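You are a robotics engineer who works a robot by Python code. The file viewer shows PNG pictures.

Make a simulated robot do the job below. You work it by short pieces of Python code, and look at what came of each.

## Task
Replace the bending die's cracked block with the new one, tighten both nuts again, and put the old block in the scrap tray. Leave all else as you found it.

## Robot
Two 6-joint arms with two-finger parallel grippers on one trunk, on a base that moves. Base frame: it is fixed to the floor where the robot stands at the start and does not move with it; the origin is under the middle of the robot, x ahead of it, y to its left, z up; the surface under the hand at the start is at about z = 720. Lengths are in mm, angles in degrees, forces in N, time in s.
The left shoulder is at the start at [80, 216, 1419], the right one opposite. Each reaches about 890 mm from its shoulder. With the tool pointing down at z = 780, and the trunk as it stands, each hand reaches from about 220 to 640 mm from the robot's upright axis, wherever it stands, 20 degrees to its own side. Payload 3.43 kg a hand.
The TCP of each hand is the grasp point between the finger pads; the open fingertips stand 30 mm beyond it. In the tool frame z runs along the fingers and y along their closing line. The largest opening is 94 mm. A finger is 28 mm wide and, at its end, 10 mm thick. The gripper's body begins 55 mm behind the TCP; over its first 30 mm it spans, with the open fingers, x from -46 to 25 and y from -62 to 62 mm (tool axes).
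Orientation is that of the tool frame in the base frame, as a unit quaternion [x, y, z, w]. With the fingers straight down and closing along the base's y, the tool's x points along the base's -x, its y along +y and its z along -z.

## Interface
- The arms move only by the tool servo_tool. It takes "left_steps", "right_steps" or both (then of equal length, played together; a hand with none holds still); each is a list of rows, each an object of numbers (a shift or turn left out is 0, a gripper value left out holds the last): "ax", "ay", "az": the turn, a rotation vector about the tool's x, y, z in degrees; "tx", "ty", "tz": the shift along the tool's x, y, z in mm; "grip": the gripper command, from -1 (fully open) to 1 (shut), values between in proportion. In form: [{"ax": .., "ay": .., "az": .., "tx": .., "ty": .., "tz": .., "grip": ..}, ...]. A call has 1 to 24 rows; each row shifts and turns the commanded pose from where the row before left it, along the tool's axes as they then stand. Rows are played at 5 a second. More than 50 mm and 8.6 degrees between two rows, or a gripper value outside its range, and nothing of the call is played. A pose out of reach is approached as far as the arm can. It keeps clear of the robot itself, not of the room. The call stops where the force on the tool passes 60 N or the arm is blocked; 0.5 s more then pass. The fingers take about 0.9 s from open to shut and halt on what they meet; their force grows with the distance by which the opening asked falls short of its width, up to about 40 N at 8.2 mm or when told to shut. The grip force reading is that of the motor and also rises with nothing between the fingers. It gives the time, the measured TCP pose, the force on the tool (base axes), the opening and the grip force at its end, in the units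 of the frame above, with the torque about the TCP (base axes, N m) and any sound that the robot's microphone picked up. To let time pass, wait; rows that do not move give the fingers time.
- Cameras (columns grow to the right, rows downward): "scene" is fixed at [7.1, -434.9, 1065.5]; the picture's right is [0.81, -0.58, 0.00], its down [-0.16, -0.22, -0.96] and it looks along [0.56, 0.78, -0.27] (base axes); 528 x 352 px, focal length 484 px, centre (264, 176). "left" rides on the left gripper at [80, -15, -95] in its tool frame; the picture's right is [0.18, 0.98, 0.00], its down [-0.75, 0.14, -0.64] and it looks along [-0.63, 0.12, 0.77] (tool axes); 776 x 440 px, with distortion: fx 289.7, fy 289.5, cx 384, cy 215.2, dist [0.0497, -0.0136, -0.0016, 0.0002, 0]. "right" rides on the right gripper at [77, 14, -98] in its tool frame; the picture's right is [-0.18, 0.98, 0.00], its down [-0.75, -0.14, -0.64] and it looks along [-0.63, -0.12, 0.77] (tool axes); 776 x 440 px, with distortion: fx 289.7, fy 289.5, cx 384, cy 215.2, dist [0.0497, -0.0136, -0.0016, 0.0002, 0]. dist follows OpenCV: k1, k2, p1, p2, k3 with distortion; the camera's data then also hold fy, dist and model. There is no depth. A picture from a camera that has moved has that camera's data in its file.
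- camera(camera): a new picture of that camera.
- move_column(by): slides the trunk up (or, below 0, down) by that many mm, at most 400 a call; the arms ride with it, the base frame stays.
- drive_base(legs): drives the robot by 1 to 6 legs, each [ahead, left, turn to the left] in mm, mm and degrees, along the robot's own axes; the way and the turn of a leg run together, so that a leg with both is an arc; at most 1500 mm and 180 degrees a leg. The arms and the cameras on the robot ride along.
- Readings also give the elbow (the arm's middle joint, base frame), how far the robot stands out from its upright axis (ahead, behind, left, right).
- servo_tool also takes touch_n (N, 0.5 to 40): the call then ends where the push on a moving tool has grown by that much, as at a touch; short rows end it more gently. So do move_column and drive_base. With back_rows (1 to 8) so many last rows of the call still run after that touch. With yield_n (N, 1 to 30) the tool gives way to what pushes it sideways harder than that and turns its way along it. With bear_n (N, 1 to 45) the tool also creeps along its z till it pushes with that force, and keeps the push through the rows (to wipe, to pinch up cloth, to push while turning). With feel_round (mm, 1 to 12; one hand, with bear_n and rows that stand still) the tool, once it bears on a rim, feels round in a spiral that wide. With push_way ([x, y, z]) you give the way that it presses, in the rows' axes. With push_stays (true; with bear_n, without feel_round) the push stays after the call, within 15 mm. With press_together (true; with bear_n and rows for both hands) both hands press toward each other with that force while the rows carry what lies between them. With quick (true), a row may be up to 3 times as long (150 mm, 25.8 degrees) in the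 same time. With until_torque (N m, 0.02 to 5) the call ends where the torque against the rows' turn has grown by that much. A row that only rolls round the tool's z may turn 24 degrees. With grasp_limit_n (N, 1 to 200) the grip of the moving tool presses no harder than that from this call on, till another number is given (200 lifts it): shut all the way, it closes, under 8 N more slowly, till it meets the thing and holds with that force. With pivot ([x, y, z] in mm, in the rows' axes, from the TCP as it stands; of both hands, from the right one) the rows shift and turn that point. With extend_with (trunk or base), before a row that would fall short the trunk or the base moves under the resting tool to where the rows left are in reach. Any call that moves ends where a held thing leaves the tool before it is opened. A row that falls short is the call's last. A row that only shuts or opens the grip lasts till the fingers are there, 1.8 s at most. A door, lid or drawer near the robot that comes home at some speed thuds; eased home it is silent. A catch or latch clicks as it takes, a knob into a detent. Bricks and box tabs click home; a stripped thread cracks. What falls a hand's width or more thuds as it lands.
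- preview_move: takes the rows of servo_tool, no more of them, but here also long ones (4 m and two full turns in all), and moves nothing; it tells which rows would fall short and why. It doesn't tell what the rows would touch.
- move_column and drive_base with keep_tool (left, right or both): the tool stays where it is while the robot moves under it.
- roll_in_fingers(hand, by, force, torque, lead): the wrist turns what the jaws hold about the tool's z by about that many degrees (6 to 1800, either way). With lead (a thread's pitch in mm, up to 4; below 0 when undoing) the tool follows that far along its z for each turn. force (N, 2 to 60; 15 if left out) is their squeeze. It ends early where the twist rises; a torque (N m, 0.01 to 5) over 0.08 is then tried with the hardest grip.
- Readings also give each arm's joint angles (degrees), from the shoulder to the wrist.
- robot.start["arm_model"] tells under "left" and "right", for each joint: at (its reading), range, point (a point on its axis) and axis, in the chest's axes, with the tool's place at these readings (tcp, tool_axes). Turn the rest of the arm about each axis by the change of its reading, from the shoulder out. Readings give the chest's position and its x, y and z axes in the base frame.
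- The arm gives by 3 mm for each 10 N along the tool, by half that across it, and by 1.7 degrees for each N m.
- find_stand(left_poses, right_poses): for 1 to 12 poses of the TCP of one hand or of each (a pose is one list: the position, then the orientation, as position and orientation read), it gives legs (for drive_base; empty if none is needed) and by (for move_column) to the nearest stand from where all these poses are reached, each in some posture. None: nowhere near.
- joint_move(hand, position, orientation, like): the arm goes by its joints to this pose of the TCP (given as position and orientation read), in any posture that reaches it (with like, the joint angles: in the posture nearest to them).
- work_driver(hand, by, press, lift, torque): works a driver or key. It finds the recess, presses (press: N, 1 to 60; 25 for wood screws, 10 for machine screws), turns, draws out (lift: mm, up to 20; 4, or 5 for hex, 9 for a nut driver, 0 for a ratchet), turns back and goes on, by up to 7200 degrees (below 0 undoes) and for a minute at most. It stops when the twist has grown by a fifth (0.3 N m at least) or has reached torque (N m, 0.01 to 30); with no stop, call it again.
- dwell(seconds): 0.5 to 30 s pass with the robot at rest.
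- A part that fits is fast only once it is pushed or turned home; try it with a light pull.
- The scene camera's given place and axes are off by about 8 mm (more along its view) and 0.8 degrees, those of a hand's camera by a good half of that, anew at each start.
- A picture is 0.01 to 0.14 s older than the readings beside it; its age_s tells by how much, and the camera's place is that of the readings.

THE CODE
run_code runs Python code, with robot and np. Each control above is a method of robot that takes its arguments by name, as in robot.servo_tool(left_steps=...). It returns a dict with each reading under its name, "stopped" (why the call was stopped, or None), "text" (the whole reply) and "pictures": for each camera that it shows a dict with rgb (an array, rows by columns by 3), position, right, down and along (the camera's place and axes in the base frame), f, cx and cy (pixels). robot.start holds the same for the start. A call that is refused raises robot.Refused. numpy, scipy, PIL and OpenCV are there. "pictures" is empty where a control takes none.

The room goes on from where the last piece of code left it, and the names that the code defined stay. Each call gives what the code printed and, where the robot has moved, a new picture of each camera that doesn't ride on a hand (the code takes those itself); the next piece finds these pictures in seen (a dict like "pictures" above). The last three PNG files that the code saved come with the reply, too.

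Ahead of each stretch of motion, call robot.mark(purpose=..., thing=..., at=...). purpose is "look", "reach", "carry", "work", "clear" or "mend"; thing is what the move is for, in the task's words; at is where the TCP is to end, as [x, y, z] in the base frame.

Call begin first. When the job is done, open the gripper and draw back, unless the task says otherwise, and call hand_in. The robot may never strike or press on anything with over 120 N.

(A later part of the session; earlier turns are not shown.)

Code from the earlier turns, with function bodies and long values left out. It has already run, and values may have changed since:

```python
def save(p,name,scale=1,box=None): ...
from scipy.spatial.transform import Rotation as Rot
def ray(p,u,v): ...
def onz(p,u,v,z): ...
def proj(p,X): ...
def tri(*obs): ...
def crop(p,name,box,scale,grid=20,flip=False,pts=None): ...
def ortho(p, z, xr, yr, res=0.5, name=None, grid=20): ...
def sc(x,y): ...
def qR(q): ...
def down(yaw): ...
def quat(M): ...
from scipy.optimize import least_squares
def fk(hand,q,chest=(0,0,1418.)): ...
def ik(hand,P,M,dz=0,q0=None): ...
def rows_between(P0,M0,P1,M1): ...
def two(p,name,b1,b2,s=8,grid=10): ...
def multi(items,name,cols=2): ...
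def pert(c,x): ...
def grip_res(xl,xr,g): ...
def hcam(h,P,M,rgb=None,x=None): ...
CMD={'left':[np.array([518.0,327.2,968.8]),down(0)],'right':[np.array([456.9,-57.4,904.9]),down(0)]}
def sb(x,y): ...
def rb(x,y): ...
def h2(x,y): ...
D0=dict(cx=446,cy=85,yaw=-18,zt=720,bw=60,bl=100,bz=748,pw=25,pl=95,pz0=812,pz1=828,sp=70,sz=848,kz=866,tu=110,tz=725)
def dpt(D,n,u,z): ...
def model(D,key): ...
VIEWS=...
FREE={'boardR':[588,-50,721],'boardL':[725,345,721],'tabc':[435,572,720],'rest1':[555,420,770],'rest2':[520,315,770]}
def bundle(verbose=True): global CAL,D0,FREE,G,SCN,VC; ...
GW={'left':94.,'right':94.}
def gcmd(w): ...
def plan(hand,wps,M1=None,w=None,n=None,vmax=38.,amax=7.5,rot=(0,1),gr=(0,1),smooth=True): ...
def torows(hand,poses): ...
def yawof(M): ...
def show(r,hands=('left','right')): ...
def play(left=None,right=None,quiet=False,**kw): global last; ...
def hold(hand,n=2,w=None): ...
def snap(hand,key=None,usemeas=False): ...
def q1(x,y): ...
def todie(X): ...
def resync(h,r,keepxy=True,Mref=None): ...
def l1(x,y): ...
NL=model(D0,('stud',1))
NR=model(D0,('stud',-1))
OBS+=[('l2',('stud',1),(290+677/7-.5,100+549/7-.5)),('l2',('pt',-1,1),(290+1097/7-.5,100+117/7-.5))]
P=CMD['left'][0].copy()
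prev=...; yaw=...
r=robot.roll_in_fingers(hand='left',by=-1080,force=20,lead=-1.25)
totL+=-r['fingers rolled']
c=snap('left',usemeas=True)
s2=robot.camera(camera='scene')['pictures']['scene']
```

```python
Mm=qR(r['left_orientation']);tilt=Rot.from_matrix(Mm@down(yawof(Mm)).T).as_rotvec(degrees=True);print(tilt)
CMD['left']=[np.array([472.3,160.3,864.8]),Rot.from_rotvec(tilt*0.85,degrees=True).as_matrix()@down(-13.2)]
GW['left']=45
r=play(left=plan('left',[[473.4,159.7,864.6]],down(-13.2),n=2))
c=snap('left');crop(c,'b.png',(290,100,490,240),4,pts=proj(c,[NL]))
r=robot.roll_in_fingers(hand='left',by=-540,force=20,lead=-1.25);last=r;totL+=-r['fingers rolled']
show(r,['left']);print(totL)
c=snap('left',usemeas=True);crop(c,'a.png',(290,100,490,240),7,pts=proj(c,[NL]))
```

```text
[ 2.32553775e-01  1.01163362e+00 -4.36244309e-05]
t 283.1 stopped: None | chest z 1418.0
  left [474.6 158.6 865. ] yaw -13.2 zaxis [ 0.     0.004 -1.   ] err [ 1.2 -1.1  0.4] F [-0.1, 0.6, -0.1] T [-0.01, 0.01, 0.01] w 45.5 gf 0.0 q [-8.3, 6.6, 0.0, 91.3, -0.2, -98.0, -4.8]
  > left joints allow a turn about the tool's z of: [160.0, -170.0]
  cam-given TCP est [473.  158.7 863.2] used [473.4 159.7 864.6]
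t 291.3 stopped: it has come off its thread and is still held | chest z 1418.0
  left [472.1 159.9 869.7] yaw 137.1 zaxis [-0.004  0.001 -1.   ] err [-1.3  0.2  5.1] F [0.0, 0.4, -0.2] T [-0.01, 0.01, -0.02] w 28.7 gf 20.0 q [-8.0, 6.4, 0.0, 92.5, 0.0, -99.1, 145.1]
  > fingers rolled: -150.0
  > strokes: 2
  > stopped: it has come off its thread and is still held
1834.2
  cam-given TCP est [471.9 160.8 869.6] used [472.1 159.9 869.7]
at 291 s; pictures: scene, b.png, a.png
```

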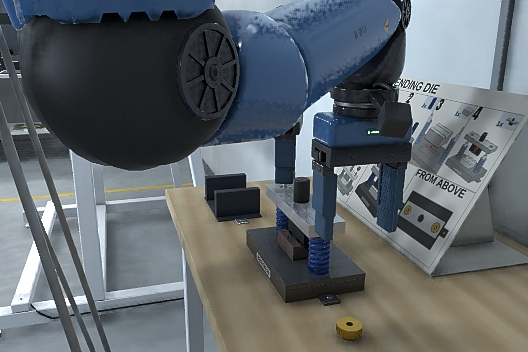

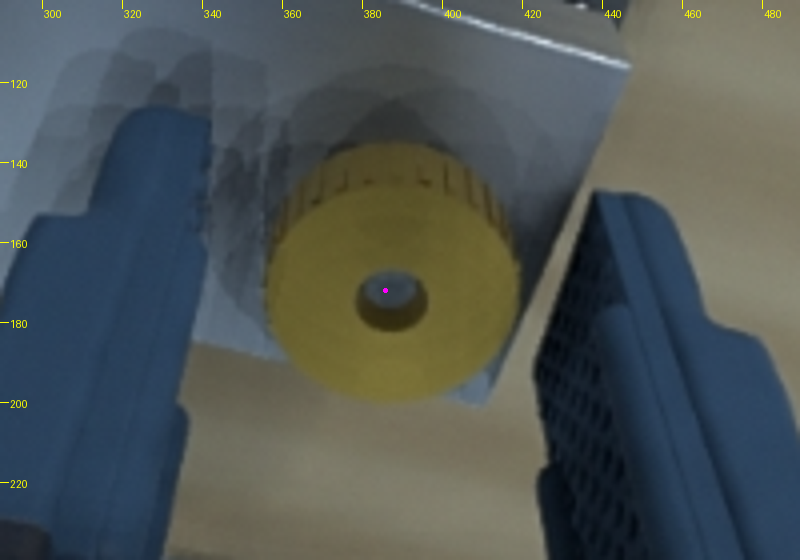

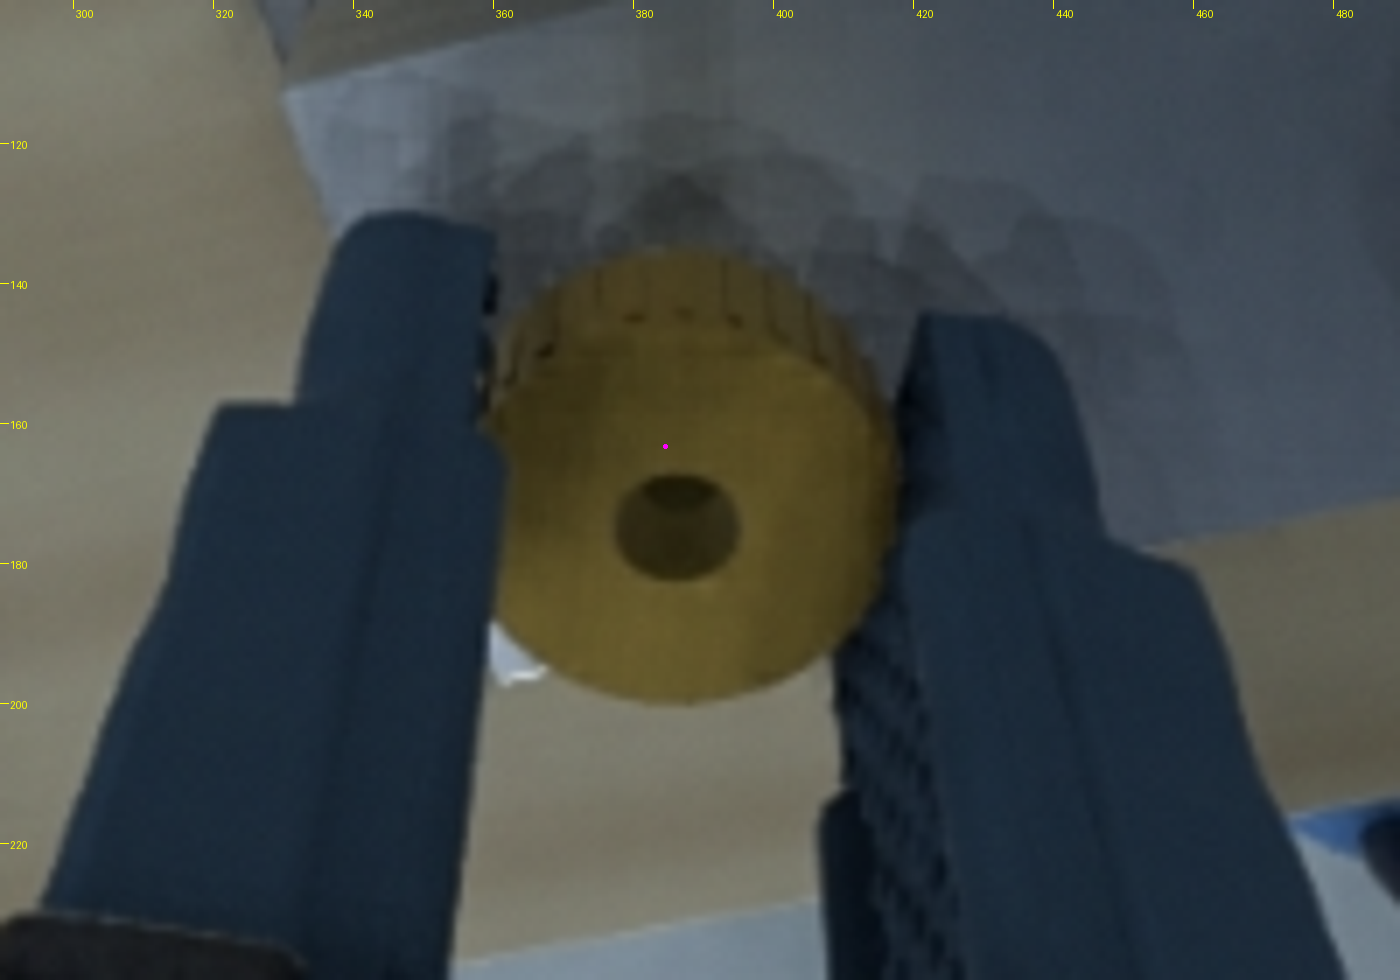

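```python
CMD['left']=[np.array([473.,159.8,869.6]),down(137.1)];GW['left']=0
PL=dpt(D0,-62,170,751.5);print(PL)
robot.mark(purpose='carry',thing='left nut',at=PL.round(1).tolist())
def chain(hand,*specs):
    sv=[a.copy() for a in CMD[hand]];g=GW[hand];out=[]
    for a,k in specs:
        p=plan(hand,*a,**k);out+=p;CMD[hand]=[p[-1][0],p[-1][1]]
        if p[-1][2] is not None: GW[hand]=p[-1][2]
    CMD[hand]=sv;GW[hand]=g;return out
p=chain('left',(([[473,159.8,892]],),dict(n=3)),(([dpt(D0,-30,125,896),[PL[0],PL[1],872],[PL[0],PL[1],759]],down(-18)),dict(n=28,rot=(0,0.9))))
print(max(abs(x['az']) for x in torows('left',p)),len(p))
for k in range(0,len(p),3): print(todie(p[k][0]),round(yawof(p[k][1])))
```

```text
[444.94458939 271.79271099 751.5       ]
8.206349206349223 31
[-8.000e-01  7.210e+01  8.758e+02] 137
[ -1.1  72.8 892.1] 136
[ -6.7  82.9 892.8] 127
[-19.  105.1 894.3] 106
[-35.7 132.4 890.4] 81
[-52.5 156.7 877.8] 56
[-61.8 169.6 850.6] 32
[-62.  170.  818.3] 7
[-62.  170.  786.7] -11
[-62.  170.  765.9] -18
[-62. 170. 759.] -18
at 291 s; pictures: none, as the robot has not moved
```

```python
r=play(left=p)
if not r['stopped']:
    P=CMD['left'][0].copy()
    r=play(left=[(P-[0,0,d],down(-18),None) for d in (3,5,6.5,8,9.5,11,12.5)],touch_n=2.5)
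c=snap('left',usemeas=True);crop(c,'a.png',(290,100,490,240),4);save(c,'b.png',2)
```

```text
t 298.4 stopped: None | chest z 1418.0
  left [445.1 272.  759.7] yaw -17.9 zaxis [-0.006  0.003 -1.   ] err [0.2 0.2 0.7] F [0.6, -0.6, -0.9] T [0.03, 0.02, 0.01] w 28.3 gf 38.7 q [8.7, 4.3, 0.0, 75.1, -0.2, -79.8, -26.7]
  > left joints allow a turn about the tool's z of: [140.0, -190.0]
t 300.0 stopped: stopped in row 6 (left hand): the force on the tool changed by as much as was asked; the commanded pose now lies on the row's line, as far along as the tool got | chest z 1418.0
  left [444.6 272.  753.8] yaw -18.1 zaxis [-0.003  0.005 -1.   ] err [0. 0. 0.] F [0.1, 1.0, -0.4] T [0.04, -0.03, 0.01] w 28.3 gf 38.7 q [8.7, 4.6, 0.0, 73.4, -0.2, -78.3, -26.6]
  > left joints allow a turn about the tool's z of: [140.0, -190.0]
  > stopped in row 6 (left hand): the force on the tool changed by as much as was asked; the commanded pose now lies on the row's line, as far along as the tool got
  cam-given TCP est [443.4 273.4 753.6] used [444.6 272.  753.8]
at 300 s; pictures: scene, a.png, b.png
```

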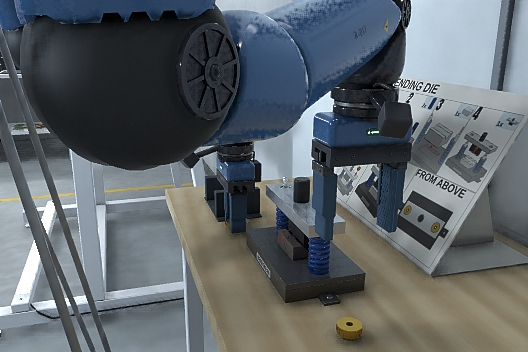

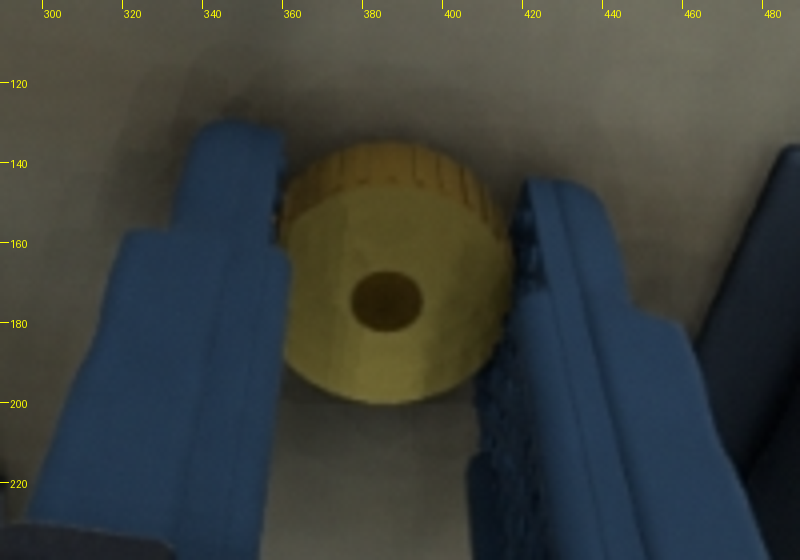

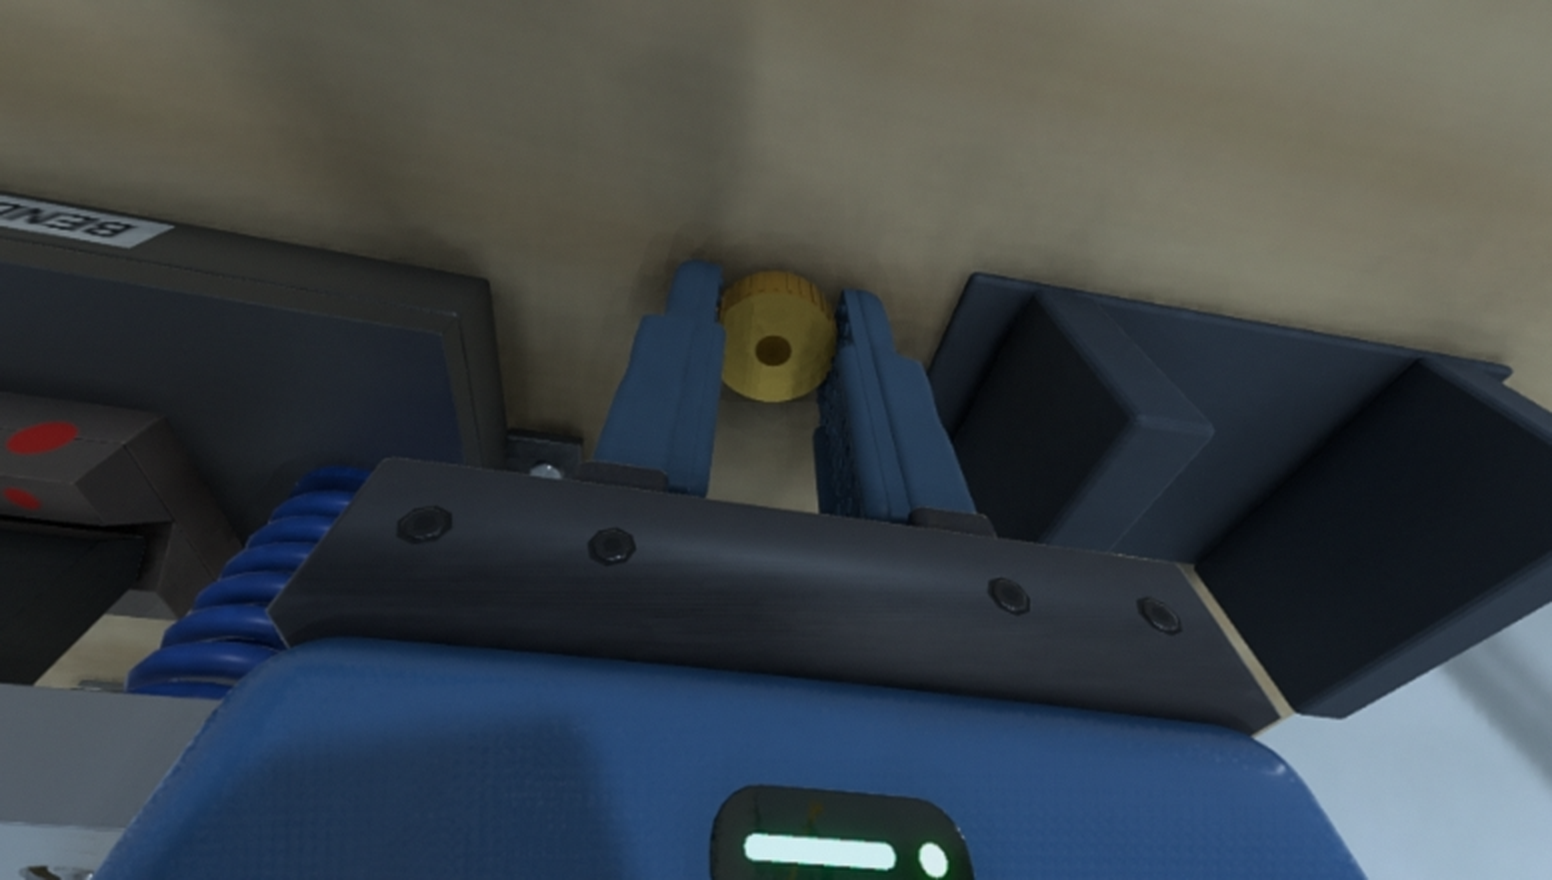

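```python
NUTL=np.array([444.5,272.2,753.6]);CMD['left']=[NUTL.copy(),down(-18)];GW['left']=29
VIEWS['l3']=('left',NUTL.copy(),down(-18),c['rgb'])
robot.mark(purpose='clear',thing='left nut',at=[444.5,272.2,860])
r=play(left=hold('left',3,w=44),quiet=True)
DC=dpt(D0,0,0,859.5)
robot.mark(purpose='reach',thing='top plate',at=DC.round(1).tolist())
r=play(left=plan('left',[[444.5,272.2,885],dpt(D0,-10,25,905),[DC[0],DC[1],897],[DC[0],DC[1],880]],n=15))
c=snap('left','l4')
pts=proj(c,[model(D0,k) for k in [('stud',-1),('shank',),('stud',1),('pt',1,-1),('pt',-1,-1),('pt',1,1),('pt',-1,1)]]);print(pts)
crop(c,'a.png',(130,30,650,240),3,pts=pts)
```

```text
t 304.5 stopped: None | chest z 1418.0
  left [451.2  90.7 880.8] yaw -17.9 zaxis [-0.006  0.003 -1.   ] err [-0.3 -0.3  0.8] F [0.0, 0.2, -0.5] T [-0.03, 0.0, 0.0] w 44.4 gf 0.0 q [-18.7, 5.9, 0.0, 94.8, -0.1, -101.1, 0.8]
  > left joints allow a turn about the tool's z of: [170.0, -170.0]
  cam-given TCP est [451.4  90.5 879.8] used [451.5  91.  880. ]
[[241.40989449 130.02507176]
 [385.95993303 173.77139487]
 [514.26367842 178.15600754]
 [217.51236857 152.82732542]
 [196.52729903  49.78696843]
 [517.84902218 202.58706871]
 [566.11843109 125.6990509 ]]
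at 305 s; pictures: scene, a.png
```

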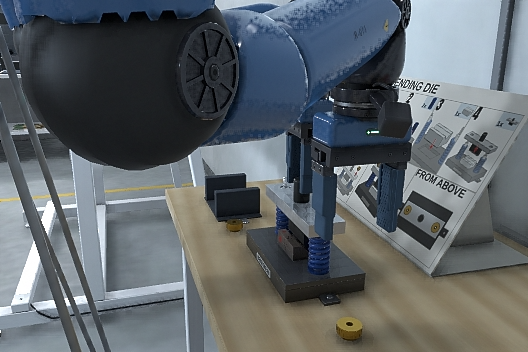

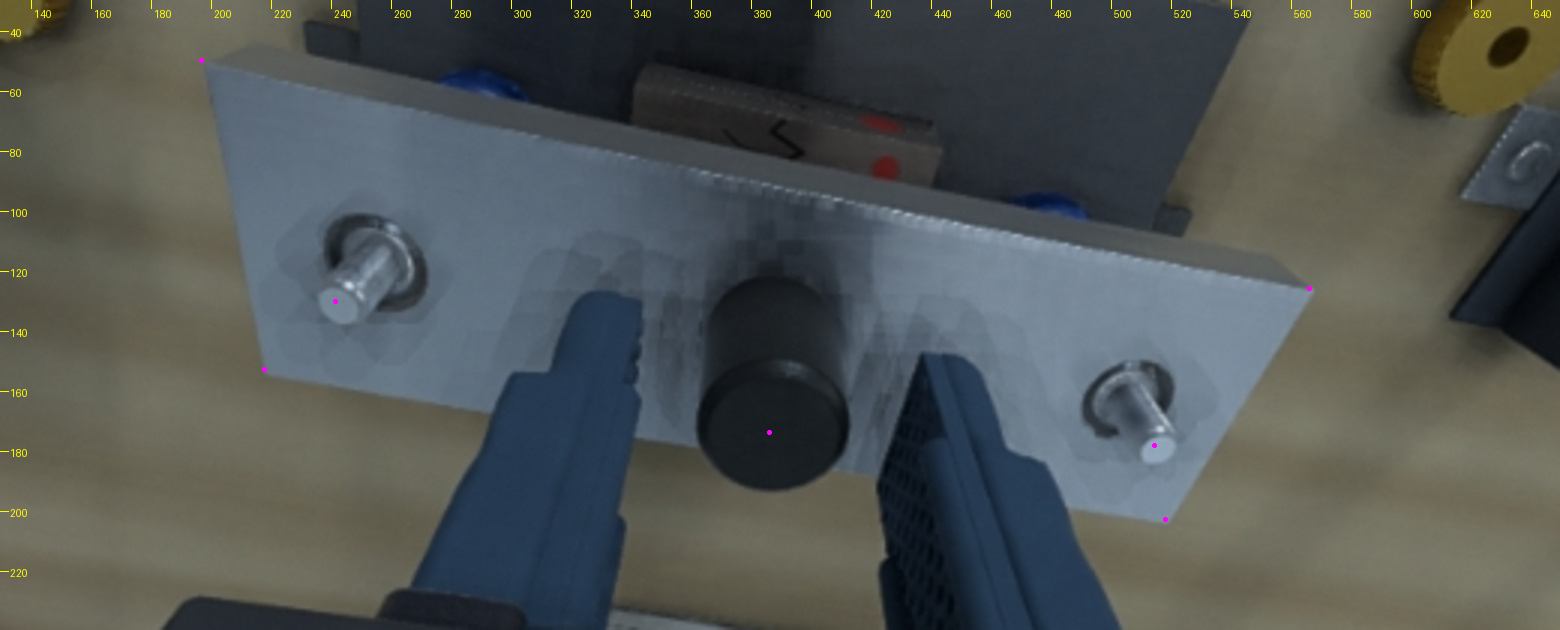

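```python
def l4(x,y): return (130+x/3-.5,30+y/3-.5)
OBS+=[('l4',('stud',-1),l4(338,304)),('l4',('stud',1),l4(1158,449)),('l4',('pt',-1,-1),l4(204,64)),('l4',('pt',1,-1),l4(267,374)),('l4',('pt',1,1),l4(1167,523)),('l4',('pt',-1,1),l4(1313,291)),('l4','blkA',l4(634,84)),('l4','blkB',l4(943,147)),('l4','blkA0',l4(648,63)),
      ('l3',('bb',-1,1),h2(489,281)),('l3',('bt',-1,1),h2(443,333)),('l3','blkB',h2(76,485))]
bundle()
def plane(p,a,b):
    o,d1=ray(p,*a);_,d2=ray(p,*b);n=np.cross(d1,d2);n/=np.linalg.norm(n);return n,n@o
for sa,sb_ in (((0,104),(80,351)),((0,18),(105,351))):
    for ra,rb_ in ((h2(1400,242),h2(1552,268)),(h2(1360,305),h2(1552,378))):
        n1,d1=plane(SCN,sa,sb_);n2,d2=plane(VC['r3'],ra,rb_)
        print([np.linalg.solve(np.array([n1,n2,[0,0,1]]),[d1,d2,z]).round() for z in (0,500,1000)])
G0=np.array([451.6,91.3,859.3])
r=play(left=plan('left',[G0],w=36,n=3),quiet=True)
r=play(left=hold('left',1,w=0)+hold('left',2))
c=snap('left','l5');crop(c,'a.png',(130,30,650,260),3)
robot.mark(purpose='carry',thing='top plate',at=[644,407,1090])
r=play(left=[(G0+[0,0,d],down(-18),None) for d in (2,5,9,14)],touch_n=30)
c=snap('left');crop(c,'b.png',(130,30,650,260),3)
```

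```text
L [-7.82  0.29 -5.3   0.19  0.28 -0.43] R [ 2.12 -1.71  4.59 -0.03 -0.34  0.14] S [-1.11 -6.79 -0.63 -0.55  0.04  0.37]
G [ 13.6  47.1  23.1 -62.2  39.4  21.6  22.7  47.  -72.3]
{'cx': (451.5, 0.4), 'cy': (91.1, 0.2), 'yaw': (-18.0, 0.1), 'zt': (719.1, 0.9), 'bw': (59.5, 0.2), 'bl': (99.6, 0.3), 'bz': (744.9, 0.8), 'pw': (26.8, 0.1), 'pl': (94.9, 0.2), 'pz0': (808.2, 0.8), 'pz1': (825.0, 0.7), 'sp': (72.2, 0.2), 'sz': (843.0, 0.7), 'kz': (860.4, 0.8), 'tu': (111.9, 0.6), 'tz': (724.2, 1.0)}
{'boardR': [587.0, -53.2, 720.6], 'boardL': [727.3, 341.6, 723.0], 'tabc': [440.8, 573.6, 719.1], 'rest1': [562.8, 420.8, 774.1], 'rest2': [525.9, 309.7, 775.2], 'blkA': [417.3, 65.6, 767.9], 'blkB': [438.8, 131.8, 767.6], 'blkA0': [417.3, 65.9, 745.5], 'tray1': [519.1, -434.9, 752.2]}
views {'r0': [0.05, 0.0, -0.14, 0.04, -0.04, -0.09], 'l0': [0.2, -0.21, 0.22, -0.03, -0.03, 0.02], 'r1': [-0.23, 0.45, 0.73, 0.01, -0.01, 0.09], 'r2': [0.26, 0.09, 0.08, 0.0, 0.01, 0.01], 'l1': [0.31, 0.06, -0.26, -0.0, 0.07, 0.08], 'r3': [-0.27, 0.14, 0.01, 0.0, 0.01, 0.02], 'l2': [0.24, -0.17, -0.07, -0.01, -0.01, 0.0], 'l3': [-0.26, -0.03, -0.22, 0.03, -0.0, -0.05], 'l4': [-0.29, -0.25, -0.2, -0.03, 0.01, -0.0]}
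big [('r1', ('stud', 1), [1.8, 1.3])] rms 0.5503388041803741
studs [429.2  22.4 843. ] [473.8 159.8 843. ]
[array([232., 189.,   0.]), array([147., 106., 500.]), array([  61.,   24., 1000.])]
[array([230., 166.,   0.]), array([150., 140., 500.]), array([  70.,  114., 1000.])]
[array([267., 161.,   0.]), array([173.,  85., 500.]), array([  80.,    9., 1000.])]
[array([262., 130.,   0.]), array([177., 110., 500.]), array([  92.,   91., 1000.])]
t 307.0 stopped: None | chest z 1418.0
  left [451.3  91.5 859.6] yaw -17.9 zaxis [-0.008  0.001 -1.   ] err [-0.3  0.2  0.3] F [-1.0, -0.9, -0.3] T [0.01, -0.03, 0.02] w 24.7 gf 40.1 q [-18.6, 5.9, 0.0, 91.1, 0.0, -97.4, 0.6]
  > left joints allow a turn about the tool's z of: [170.0, -170.0]
  cam-given TCP est [452.1  90.6 858.5] used [451.6  91.3 859.3]
t 308.3 stopped: None | chest z 1418.4
  left [452.3  90.8 870.9] yaw -17.9 zaxis [-0.01   0.002 -1.   ] err [ 0.7 -0.5 -2.4] F [-1.7, -1.9, -8.4] T [-0.03, 0.05, -0.01] w 24.7 gf 39.9 q [-18.5, 5.9, 0.0, 93.6, 0.0, -99.9, 0.6]
  > left joints allow a turn about the tool's z of: [170.0, -170.0]
  cam-given TCP est [452.7  90.4 871.5] used [451.6  91.3 873.3]
at 308 s; pictures: scene, a.png, b.png
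```

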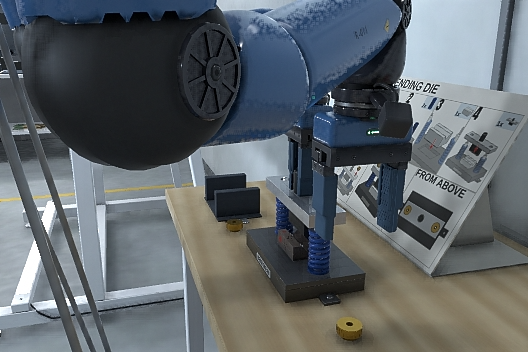

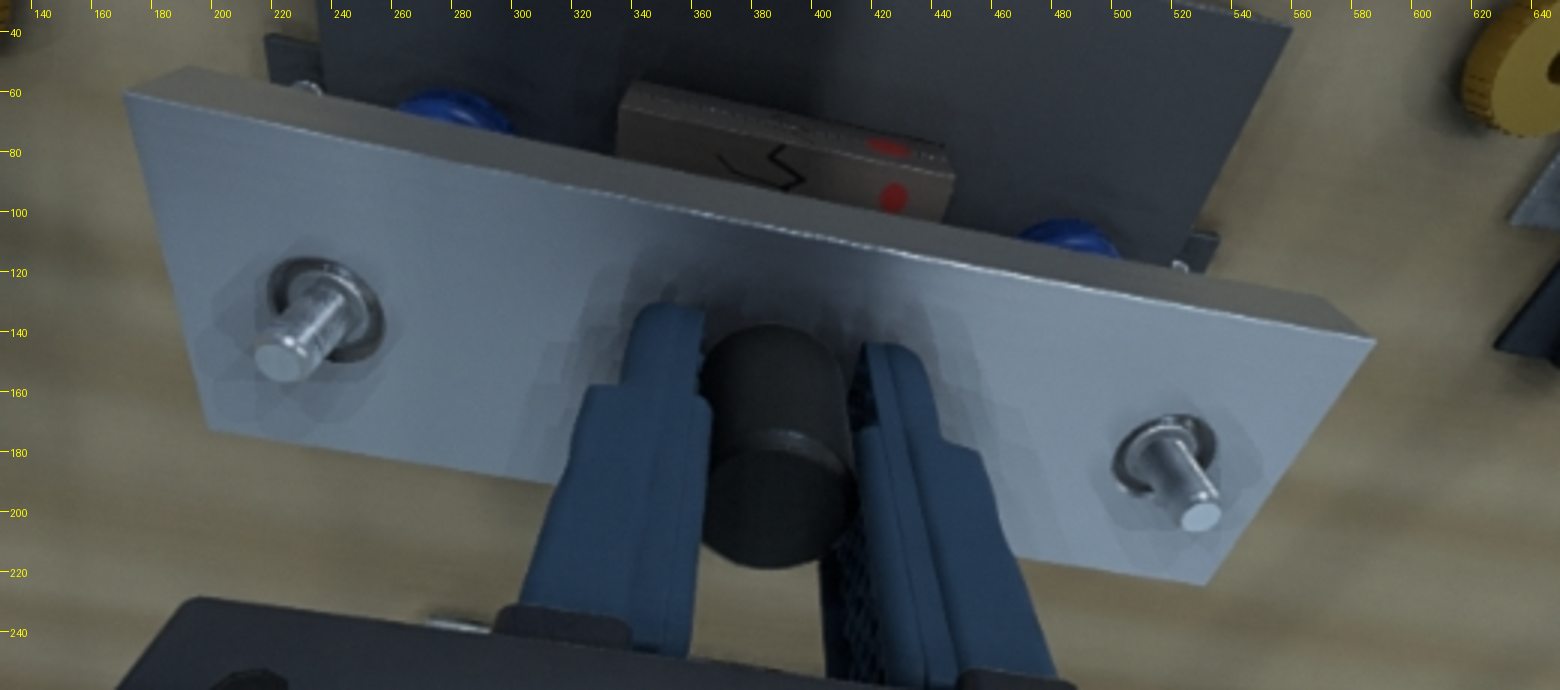

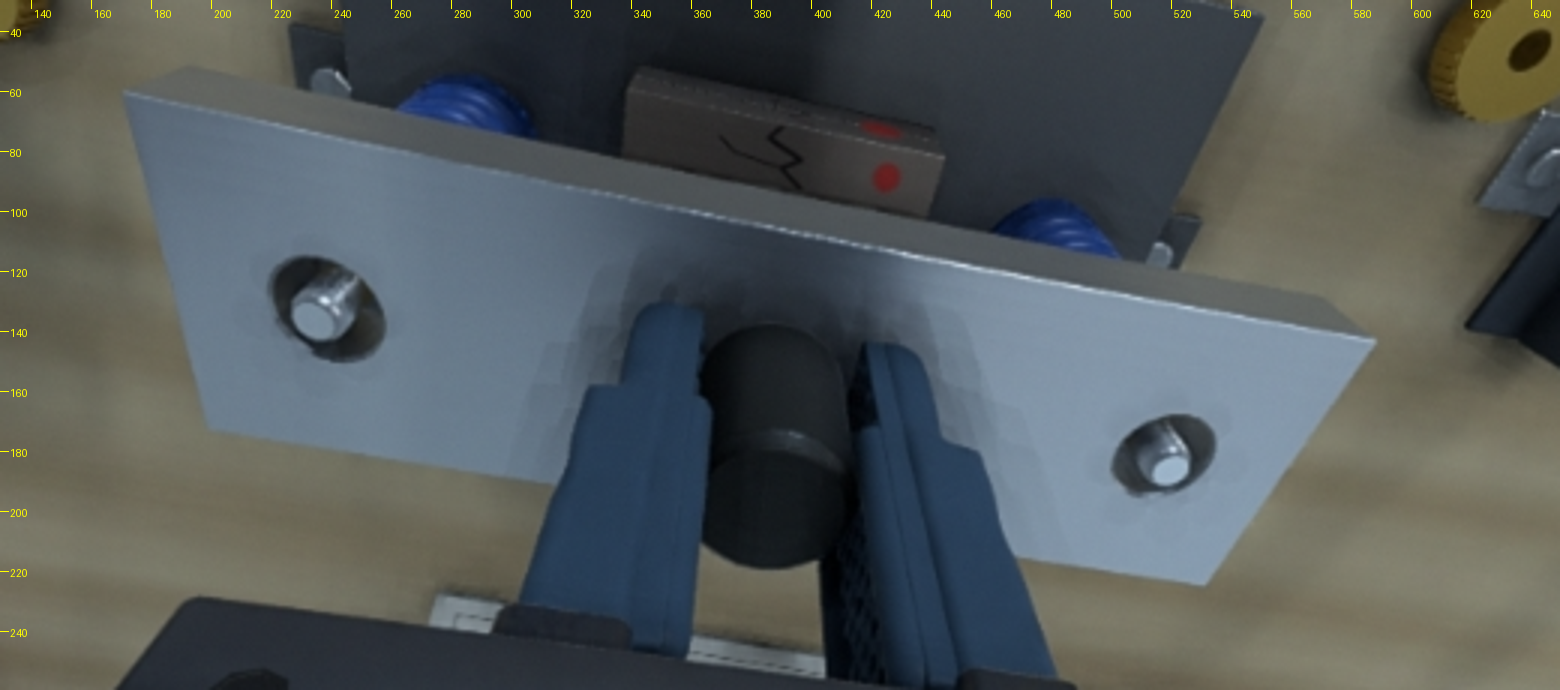

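```python
HOLD=dpt(D0,85,362,1082);print(HOLD,ik('left',HOLD,down(-18)))
pl_=chain('left',(([G0+[0,0,56]],),dict(n=5)),(([dpt(D0,32,25,938),dpt(D0,70,200,985),HOLD],),dict(n=17)))
for q in pl_[4::2]: print(todie(q[0]),ik('left',q[0],q[1])[0][5])
BC=dpt(D0,0,0,850)
pr_=hold('right',12)+plan('right',[dpt(D0,0,-25,886),BC],n=10,w=68)
print(robot.preview_move(left_steps=torows('left',pl_),right_steps=torows('right',pr_))['text'])
```

```text
[ 644.00688073  409.2172685  1082.        ] (array([  18.9,   46.8,    0. ,   66.1,    0. , -112.9,  -36.9]), 0.0, array([ 354.,  310., 1197.]))
[0.000e+00 2.000e-01 9.153e+02] -107.1
[ 10.7   8.5 922.9] -108.0
[ 35.3  41.3 942.3] -110.0
[ 49.  103.1 959. ] -111.3
[ 62.4 165.1 975.6] -111.6
[  72.2  225.  1000.2] -112.4
[  77.5  281.3 1033.7] -113.8
[  82.2  332.3 1064.2] -113.7
[  84.7  358.7 1080. ] -113.0
every row is in reach
at 308 s; pictures: scene
```

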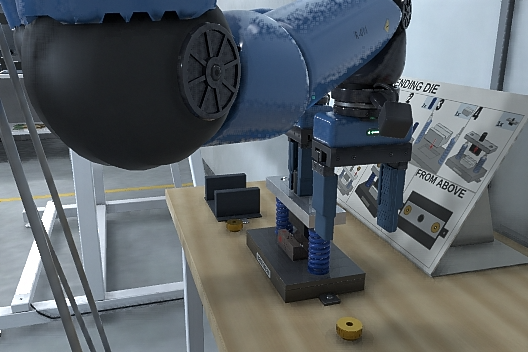

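```python
r=play(left=pl_,right=pr_)
c=snap('left');crop(c,'a.png',(130,30,650,260),2)
c=snap('right','r4')
BP=[dpt(D0,a*25,b*35,768) for a in(-1,1) for b in(-1,1)]
pts=proj(c,BP+[NR,NL]);print(pts)
save(c,'b.png',2);crop(c,'c.png',(290,60,490,240),6,pts=pts)
```

```text
t 313.8 stopped: None | chest z 1418.7
  left [ 643.   409.9 1081.8] yaw -17.9 zaxis [-0.01   0.002 -1.   ] err [-1.   0.7 -0.2] F [-1.0, 0.0, -8.8] T [0.01, -0.03, -0.03] w 24.7 gf 40.0 q [18.9, 46.7, 0.0, 66.4, -0.3, -113.4, -37.0]
  right [449.4  90.3 849.9] yaw 72.3 zaxis [-0.003  0.    -1.   ] err [-2.1 -0.8 -0.1] F [0.7, -0.2, 0.4] T [-0.01, 0.0, 0.0] w 68.2 gf 0.1 q [-39.6, 20.3, 0.0, 70.0, 0.1, -90.3, -32.8]
  > left joints allow a turn about the tool's z of: [130.0, -210.0]
  > right joints allow a turn about the tool's z of: [200.0, -140.0]
  cam-given TCP est [ 642.9  409.9 1082.3] used [ 644.   409.2 1082. ]
  cam-given TCP est [450.9  89.9 849.5] used [451.5  91.1 850. ]
[[421.16968989  64.65036235]
 [431.29947246 173.11119519]
 [333.15225711  83.05570108]
 [362.2961926  184.27929469]
 [344.24717873   5.93325113]
 [410.50414318 298.63258138]]
at 314 s; pictures: scene, a.png, b.png, c.png
```

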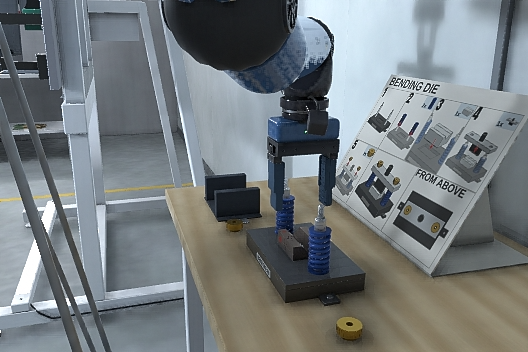

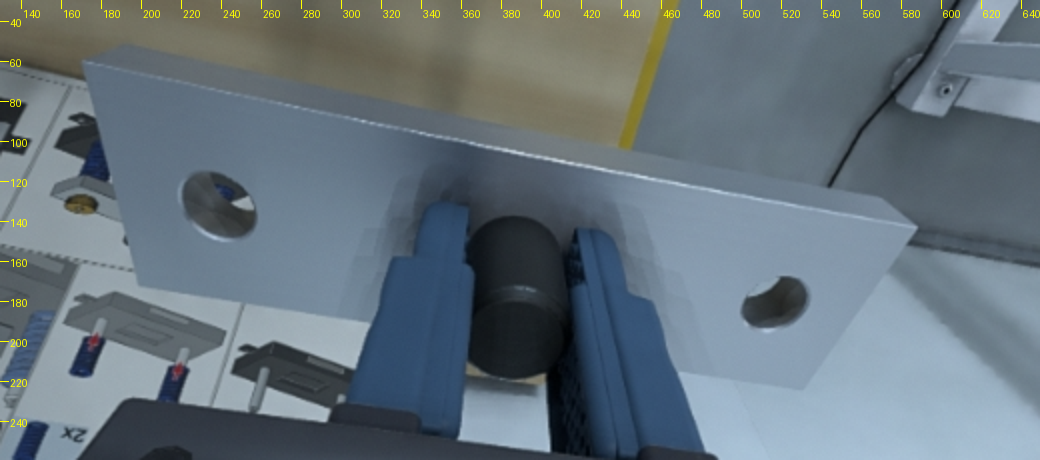

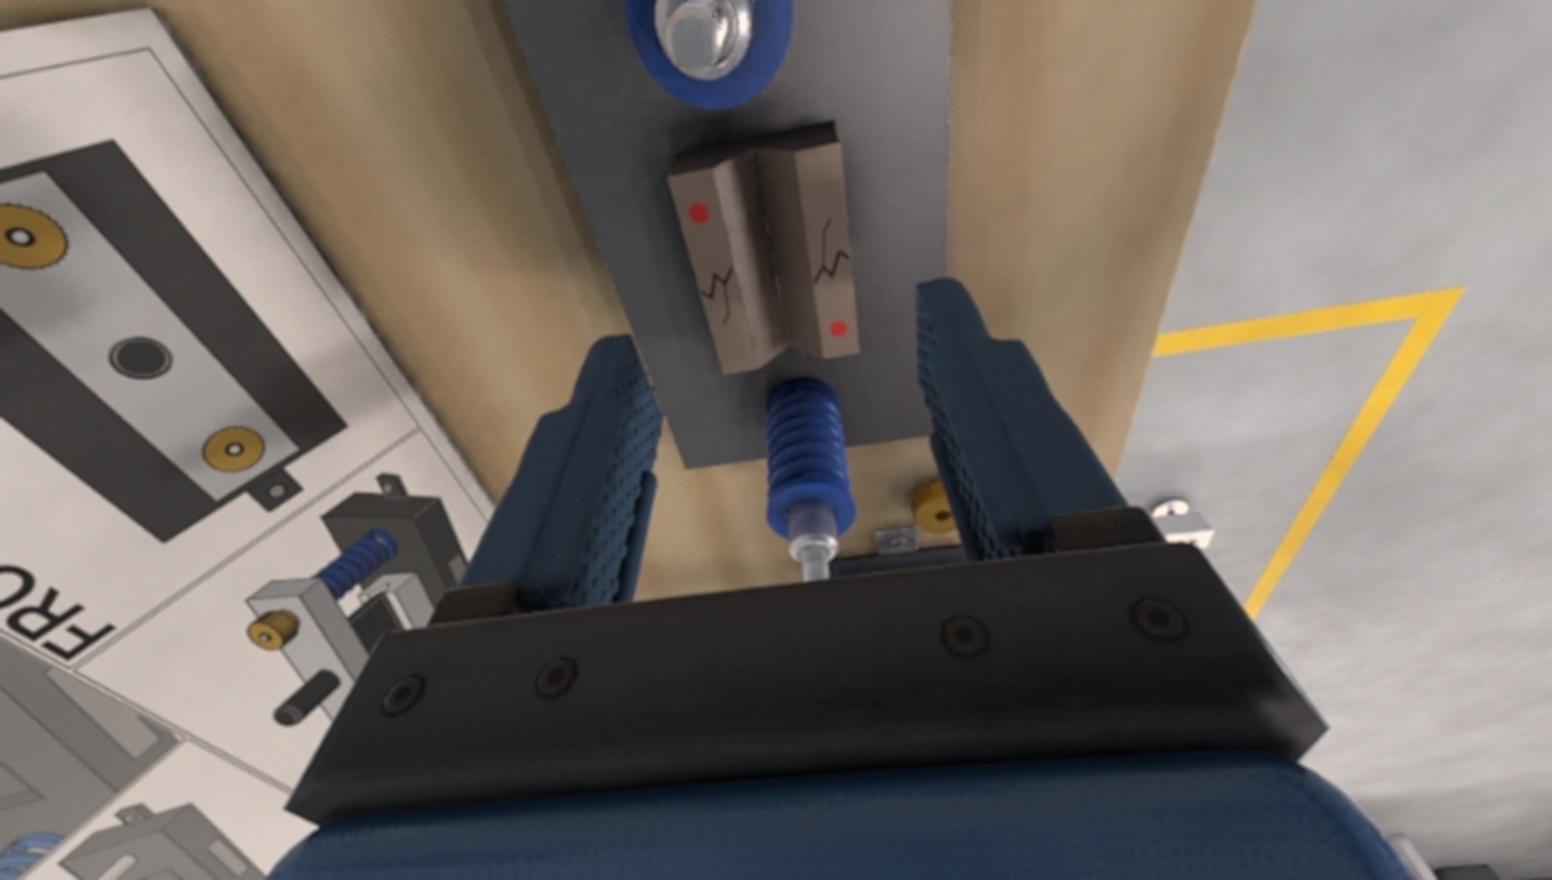

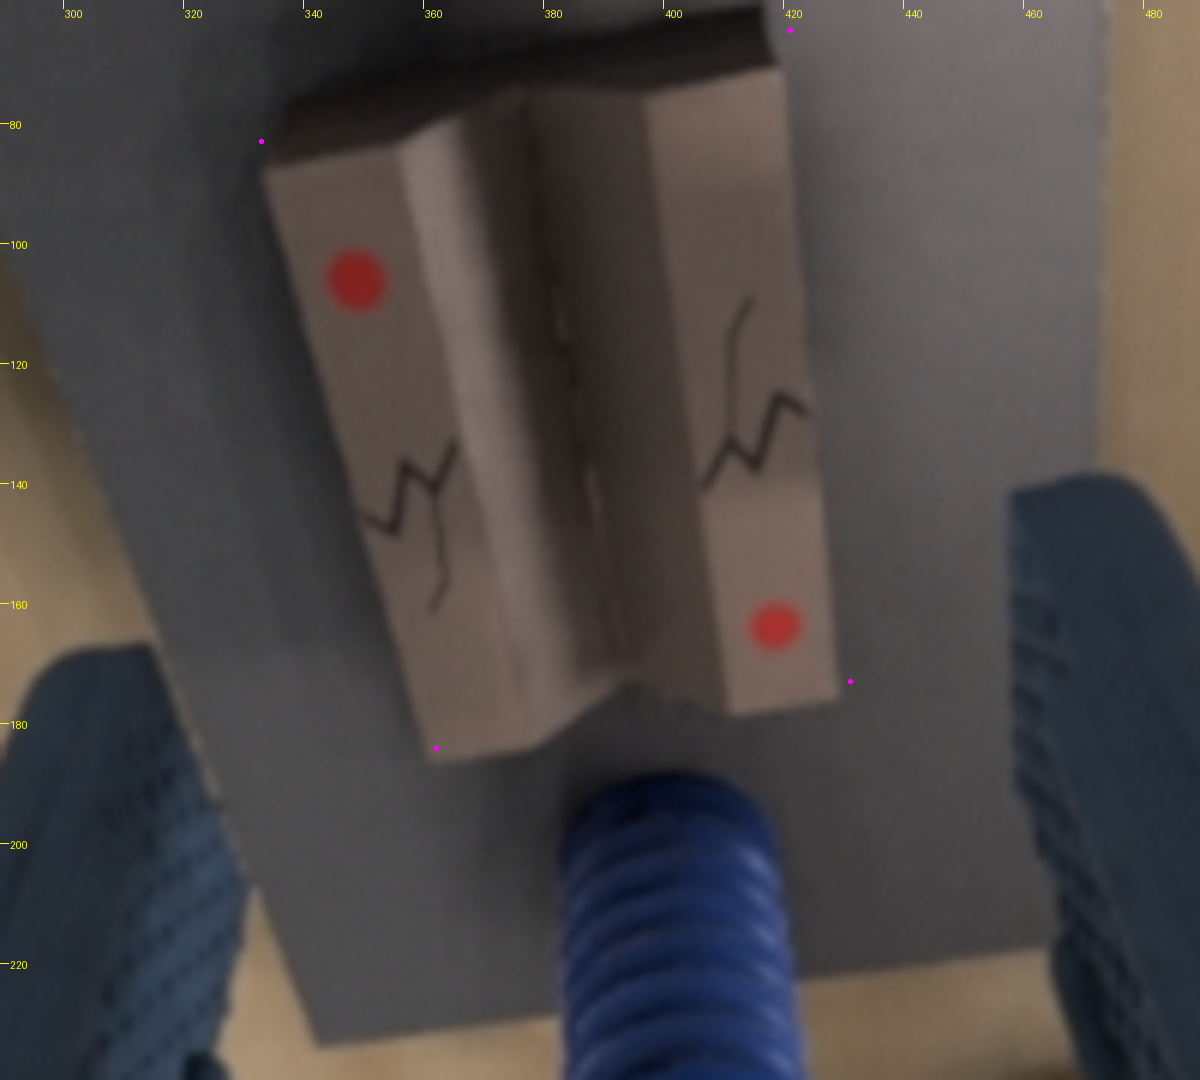

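```python
def locate(hand,P,M,obs,sp=2.,sr=0.3,px=0.6):
    X=np.array([o[0] for o in obs]);U=np.array([o[1] for o in obs])
    def f(x):
        c=hcam(hand,P+x[:3],Rot.from_rotvec(x[3:],degrees=True).as_matrix()@M)
        return np.r_[(proj(c,X)-U).ravel()/px,x[:3]/sp,x[3:]/sr]
    s=least_squares(f,np.zeros(6));print('shift',s.x.round(2),'sd',np.sqrt(np.diag(np.linalg.inv(s.jac.T@s.jac))).round(2),'res',s.fun[:-6].round(1))
    return P+s.x[:3],Rot.from_rotvec(s.x[3:],degrees=True).as_matrix()@M
def c6(x,y): return (290+x/6-.5,60+y/6-.5)
ob=[(model(D0,('bt',1,1)),c6(318,1048)),(FREE['blkA'],c6(782,67)),(FREE['blkB'],c6(839,699)),(NR,h2(690,32)),(FREE['boardR'],h2(153,9))]
Pt,Mt=locate('right',*CMD['right'],ob);print(Pt,yawof(Mt))
cc=hcam('right',Pt,Mt,c['rgb'])
print([todie(onz(cc,*c6(*p),767.8)) for p in((782,67),(839,699),(262,168),(433,765))])
s2=seen['scene'];crop(s2,'a.png',(255,90,355,250),6,grid=10,pts=proj(SCN,[cc['position'],cc['position']-[0,0,20]]))
print(tri((cc,*h2(1465,288)),(VC['r3'],*h2(1438,406))))
```

```text
shift [-1.39 -1.78  0.19 -0.22  0.25  0.15] sd [0.18 0.14 0.46 0.1  0.12 0.09] res [ 1.5  0.6 -0.9 -0.2  0.3 -0.1 -0.1  0.2 -0.  -0.7]
[450.12811482  89.29403928 850.18988404] 72.14577410919628
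[array([-25. , -34.6, 767.8]), array([-24.6,  34.7, 767.8]), array([ 24.9, -35.1, 767.8]), array([ 24.9,  34.9, 767.8])]
(array([-375.7,  978.2,   25.1]), [5.9, 5.9])
at 314 s; pictures: a.png
```

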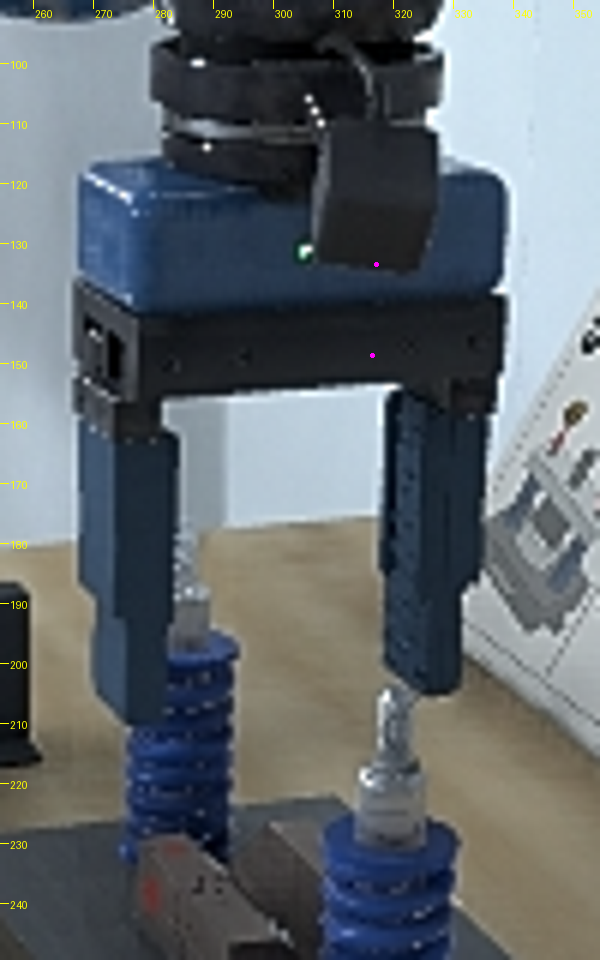

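```python
CMD['right']=[np.array([450.1,89.4,850.1]),Rot.from_rotvec([-0.1,0.1,0],degrees=True).as_matrix()@down(72.2)]
B0=dpt(D0,0,0,781)
robot.mark(purpose='reach',thing='cracked block',at=B0.round(1).tolist())
r=play(right=plan('right',[B0+[0,0,40],B0],down(72),w=64,n=6))
r=play(right=hold('right',1,w=0)+hold('right',2))
cOld=snap('right','r5');crop(cOld,'a.png',(270,80,520,290),5,pts=proj(cOld,BP))
robot.mark(purpose='carry',thing='cracked block',at=[615,-365,785])
r=play(right=[(B0+[0,0,d],down(72),None) for d in (2,5,9,14,20)],touch_n=20)
c=snap('right');crop(c,'b.png',(270,80,520,290),5)
crop(robot.camera(camera='scene')['pictures']['scene'],'c.png',(240,180,370,310),7)
```

```text
t 315.6 stopped: None | chest z 1418.7
  right [451.   91.4 781.1] yaw 72.3 zaxis [-0.005  0.004 -1.   ] err [-0.5  0.3  0.1] F [-0.9, -0.3, 0.4] T [0.0, 0.01, 0.01] w 64.0 gf 0.1 q [-39.6, 24.1, 0.0, 51.2, 0.3, -75.3, -32.9]
  > right joints allow a turn about the tool's z of: [200.0, -140.0]
t 317.0 stopped: None | chest z 1418.7
  right [451.3  91.  781.2] yaw 72.3 zaxis [-0.003  0.    -1.   ] err [-0.2 -0.1  0.2] F [2.1, -1.2, 0.4] T [-0.07, 0.0, 0.01] w 50.0 gf 40.1 q [-39.6, 24.2, 0.0, 51.1, 0.3, -75.4, -32.8]
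  > right joints allow a turn about the tool's z of: [200.0, -140.0]
  cam-given TCP est [452.4  91.5 780.2] used [451.5  91.1 781. ]
t 318.6 stopped: None | chest z 1417.8
  right [451.   92.3 800.5] yaw 72.3 zaxis [-0.005  0.004 -1.   ] err [-0.5  1.2 -0.5] F [-0.2, -0.3, -7.5] T [0.09, -0.01, -0.02] w 50.0 gf 40.4 q [-39.5, 22.6, 0.0, 57.4, 0.4, -80.0, -32.8]
  > right joints allow a turn about the tool's z of: [200.0, -140.0]
  cam-given TCP est [452.1  90.5 799.2] used [451.5  91.1 801. ]
at 319 s; pictures: scene, a.png, b.png, c.png
```

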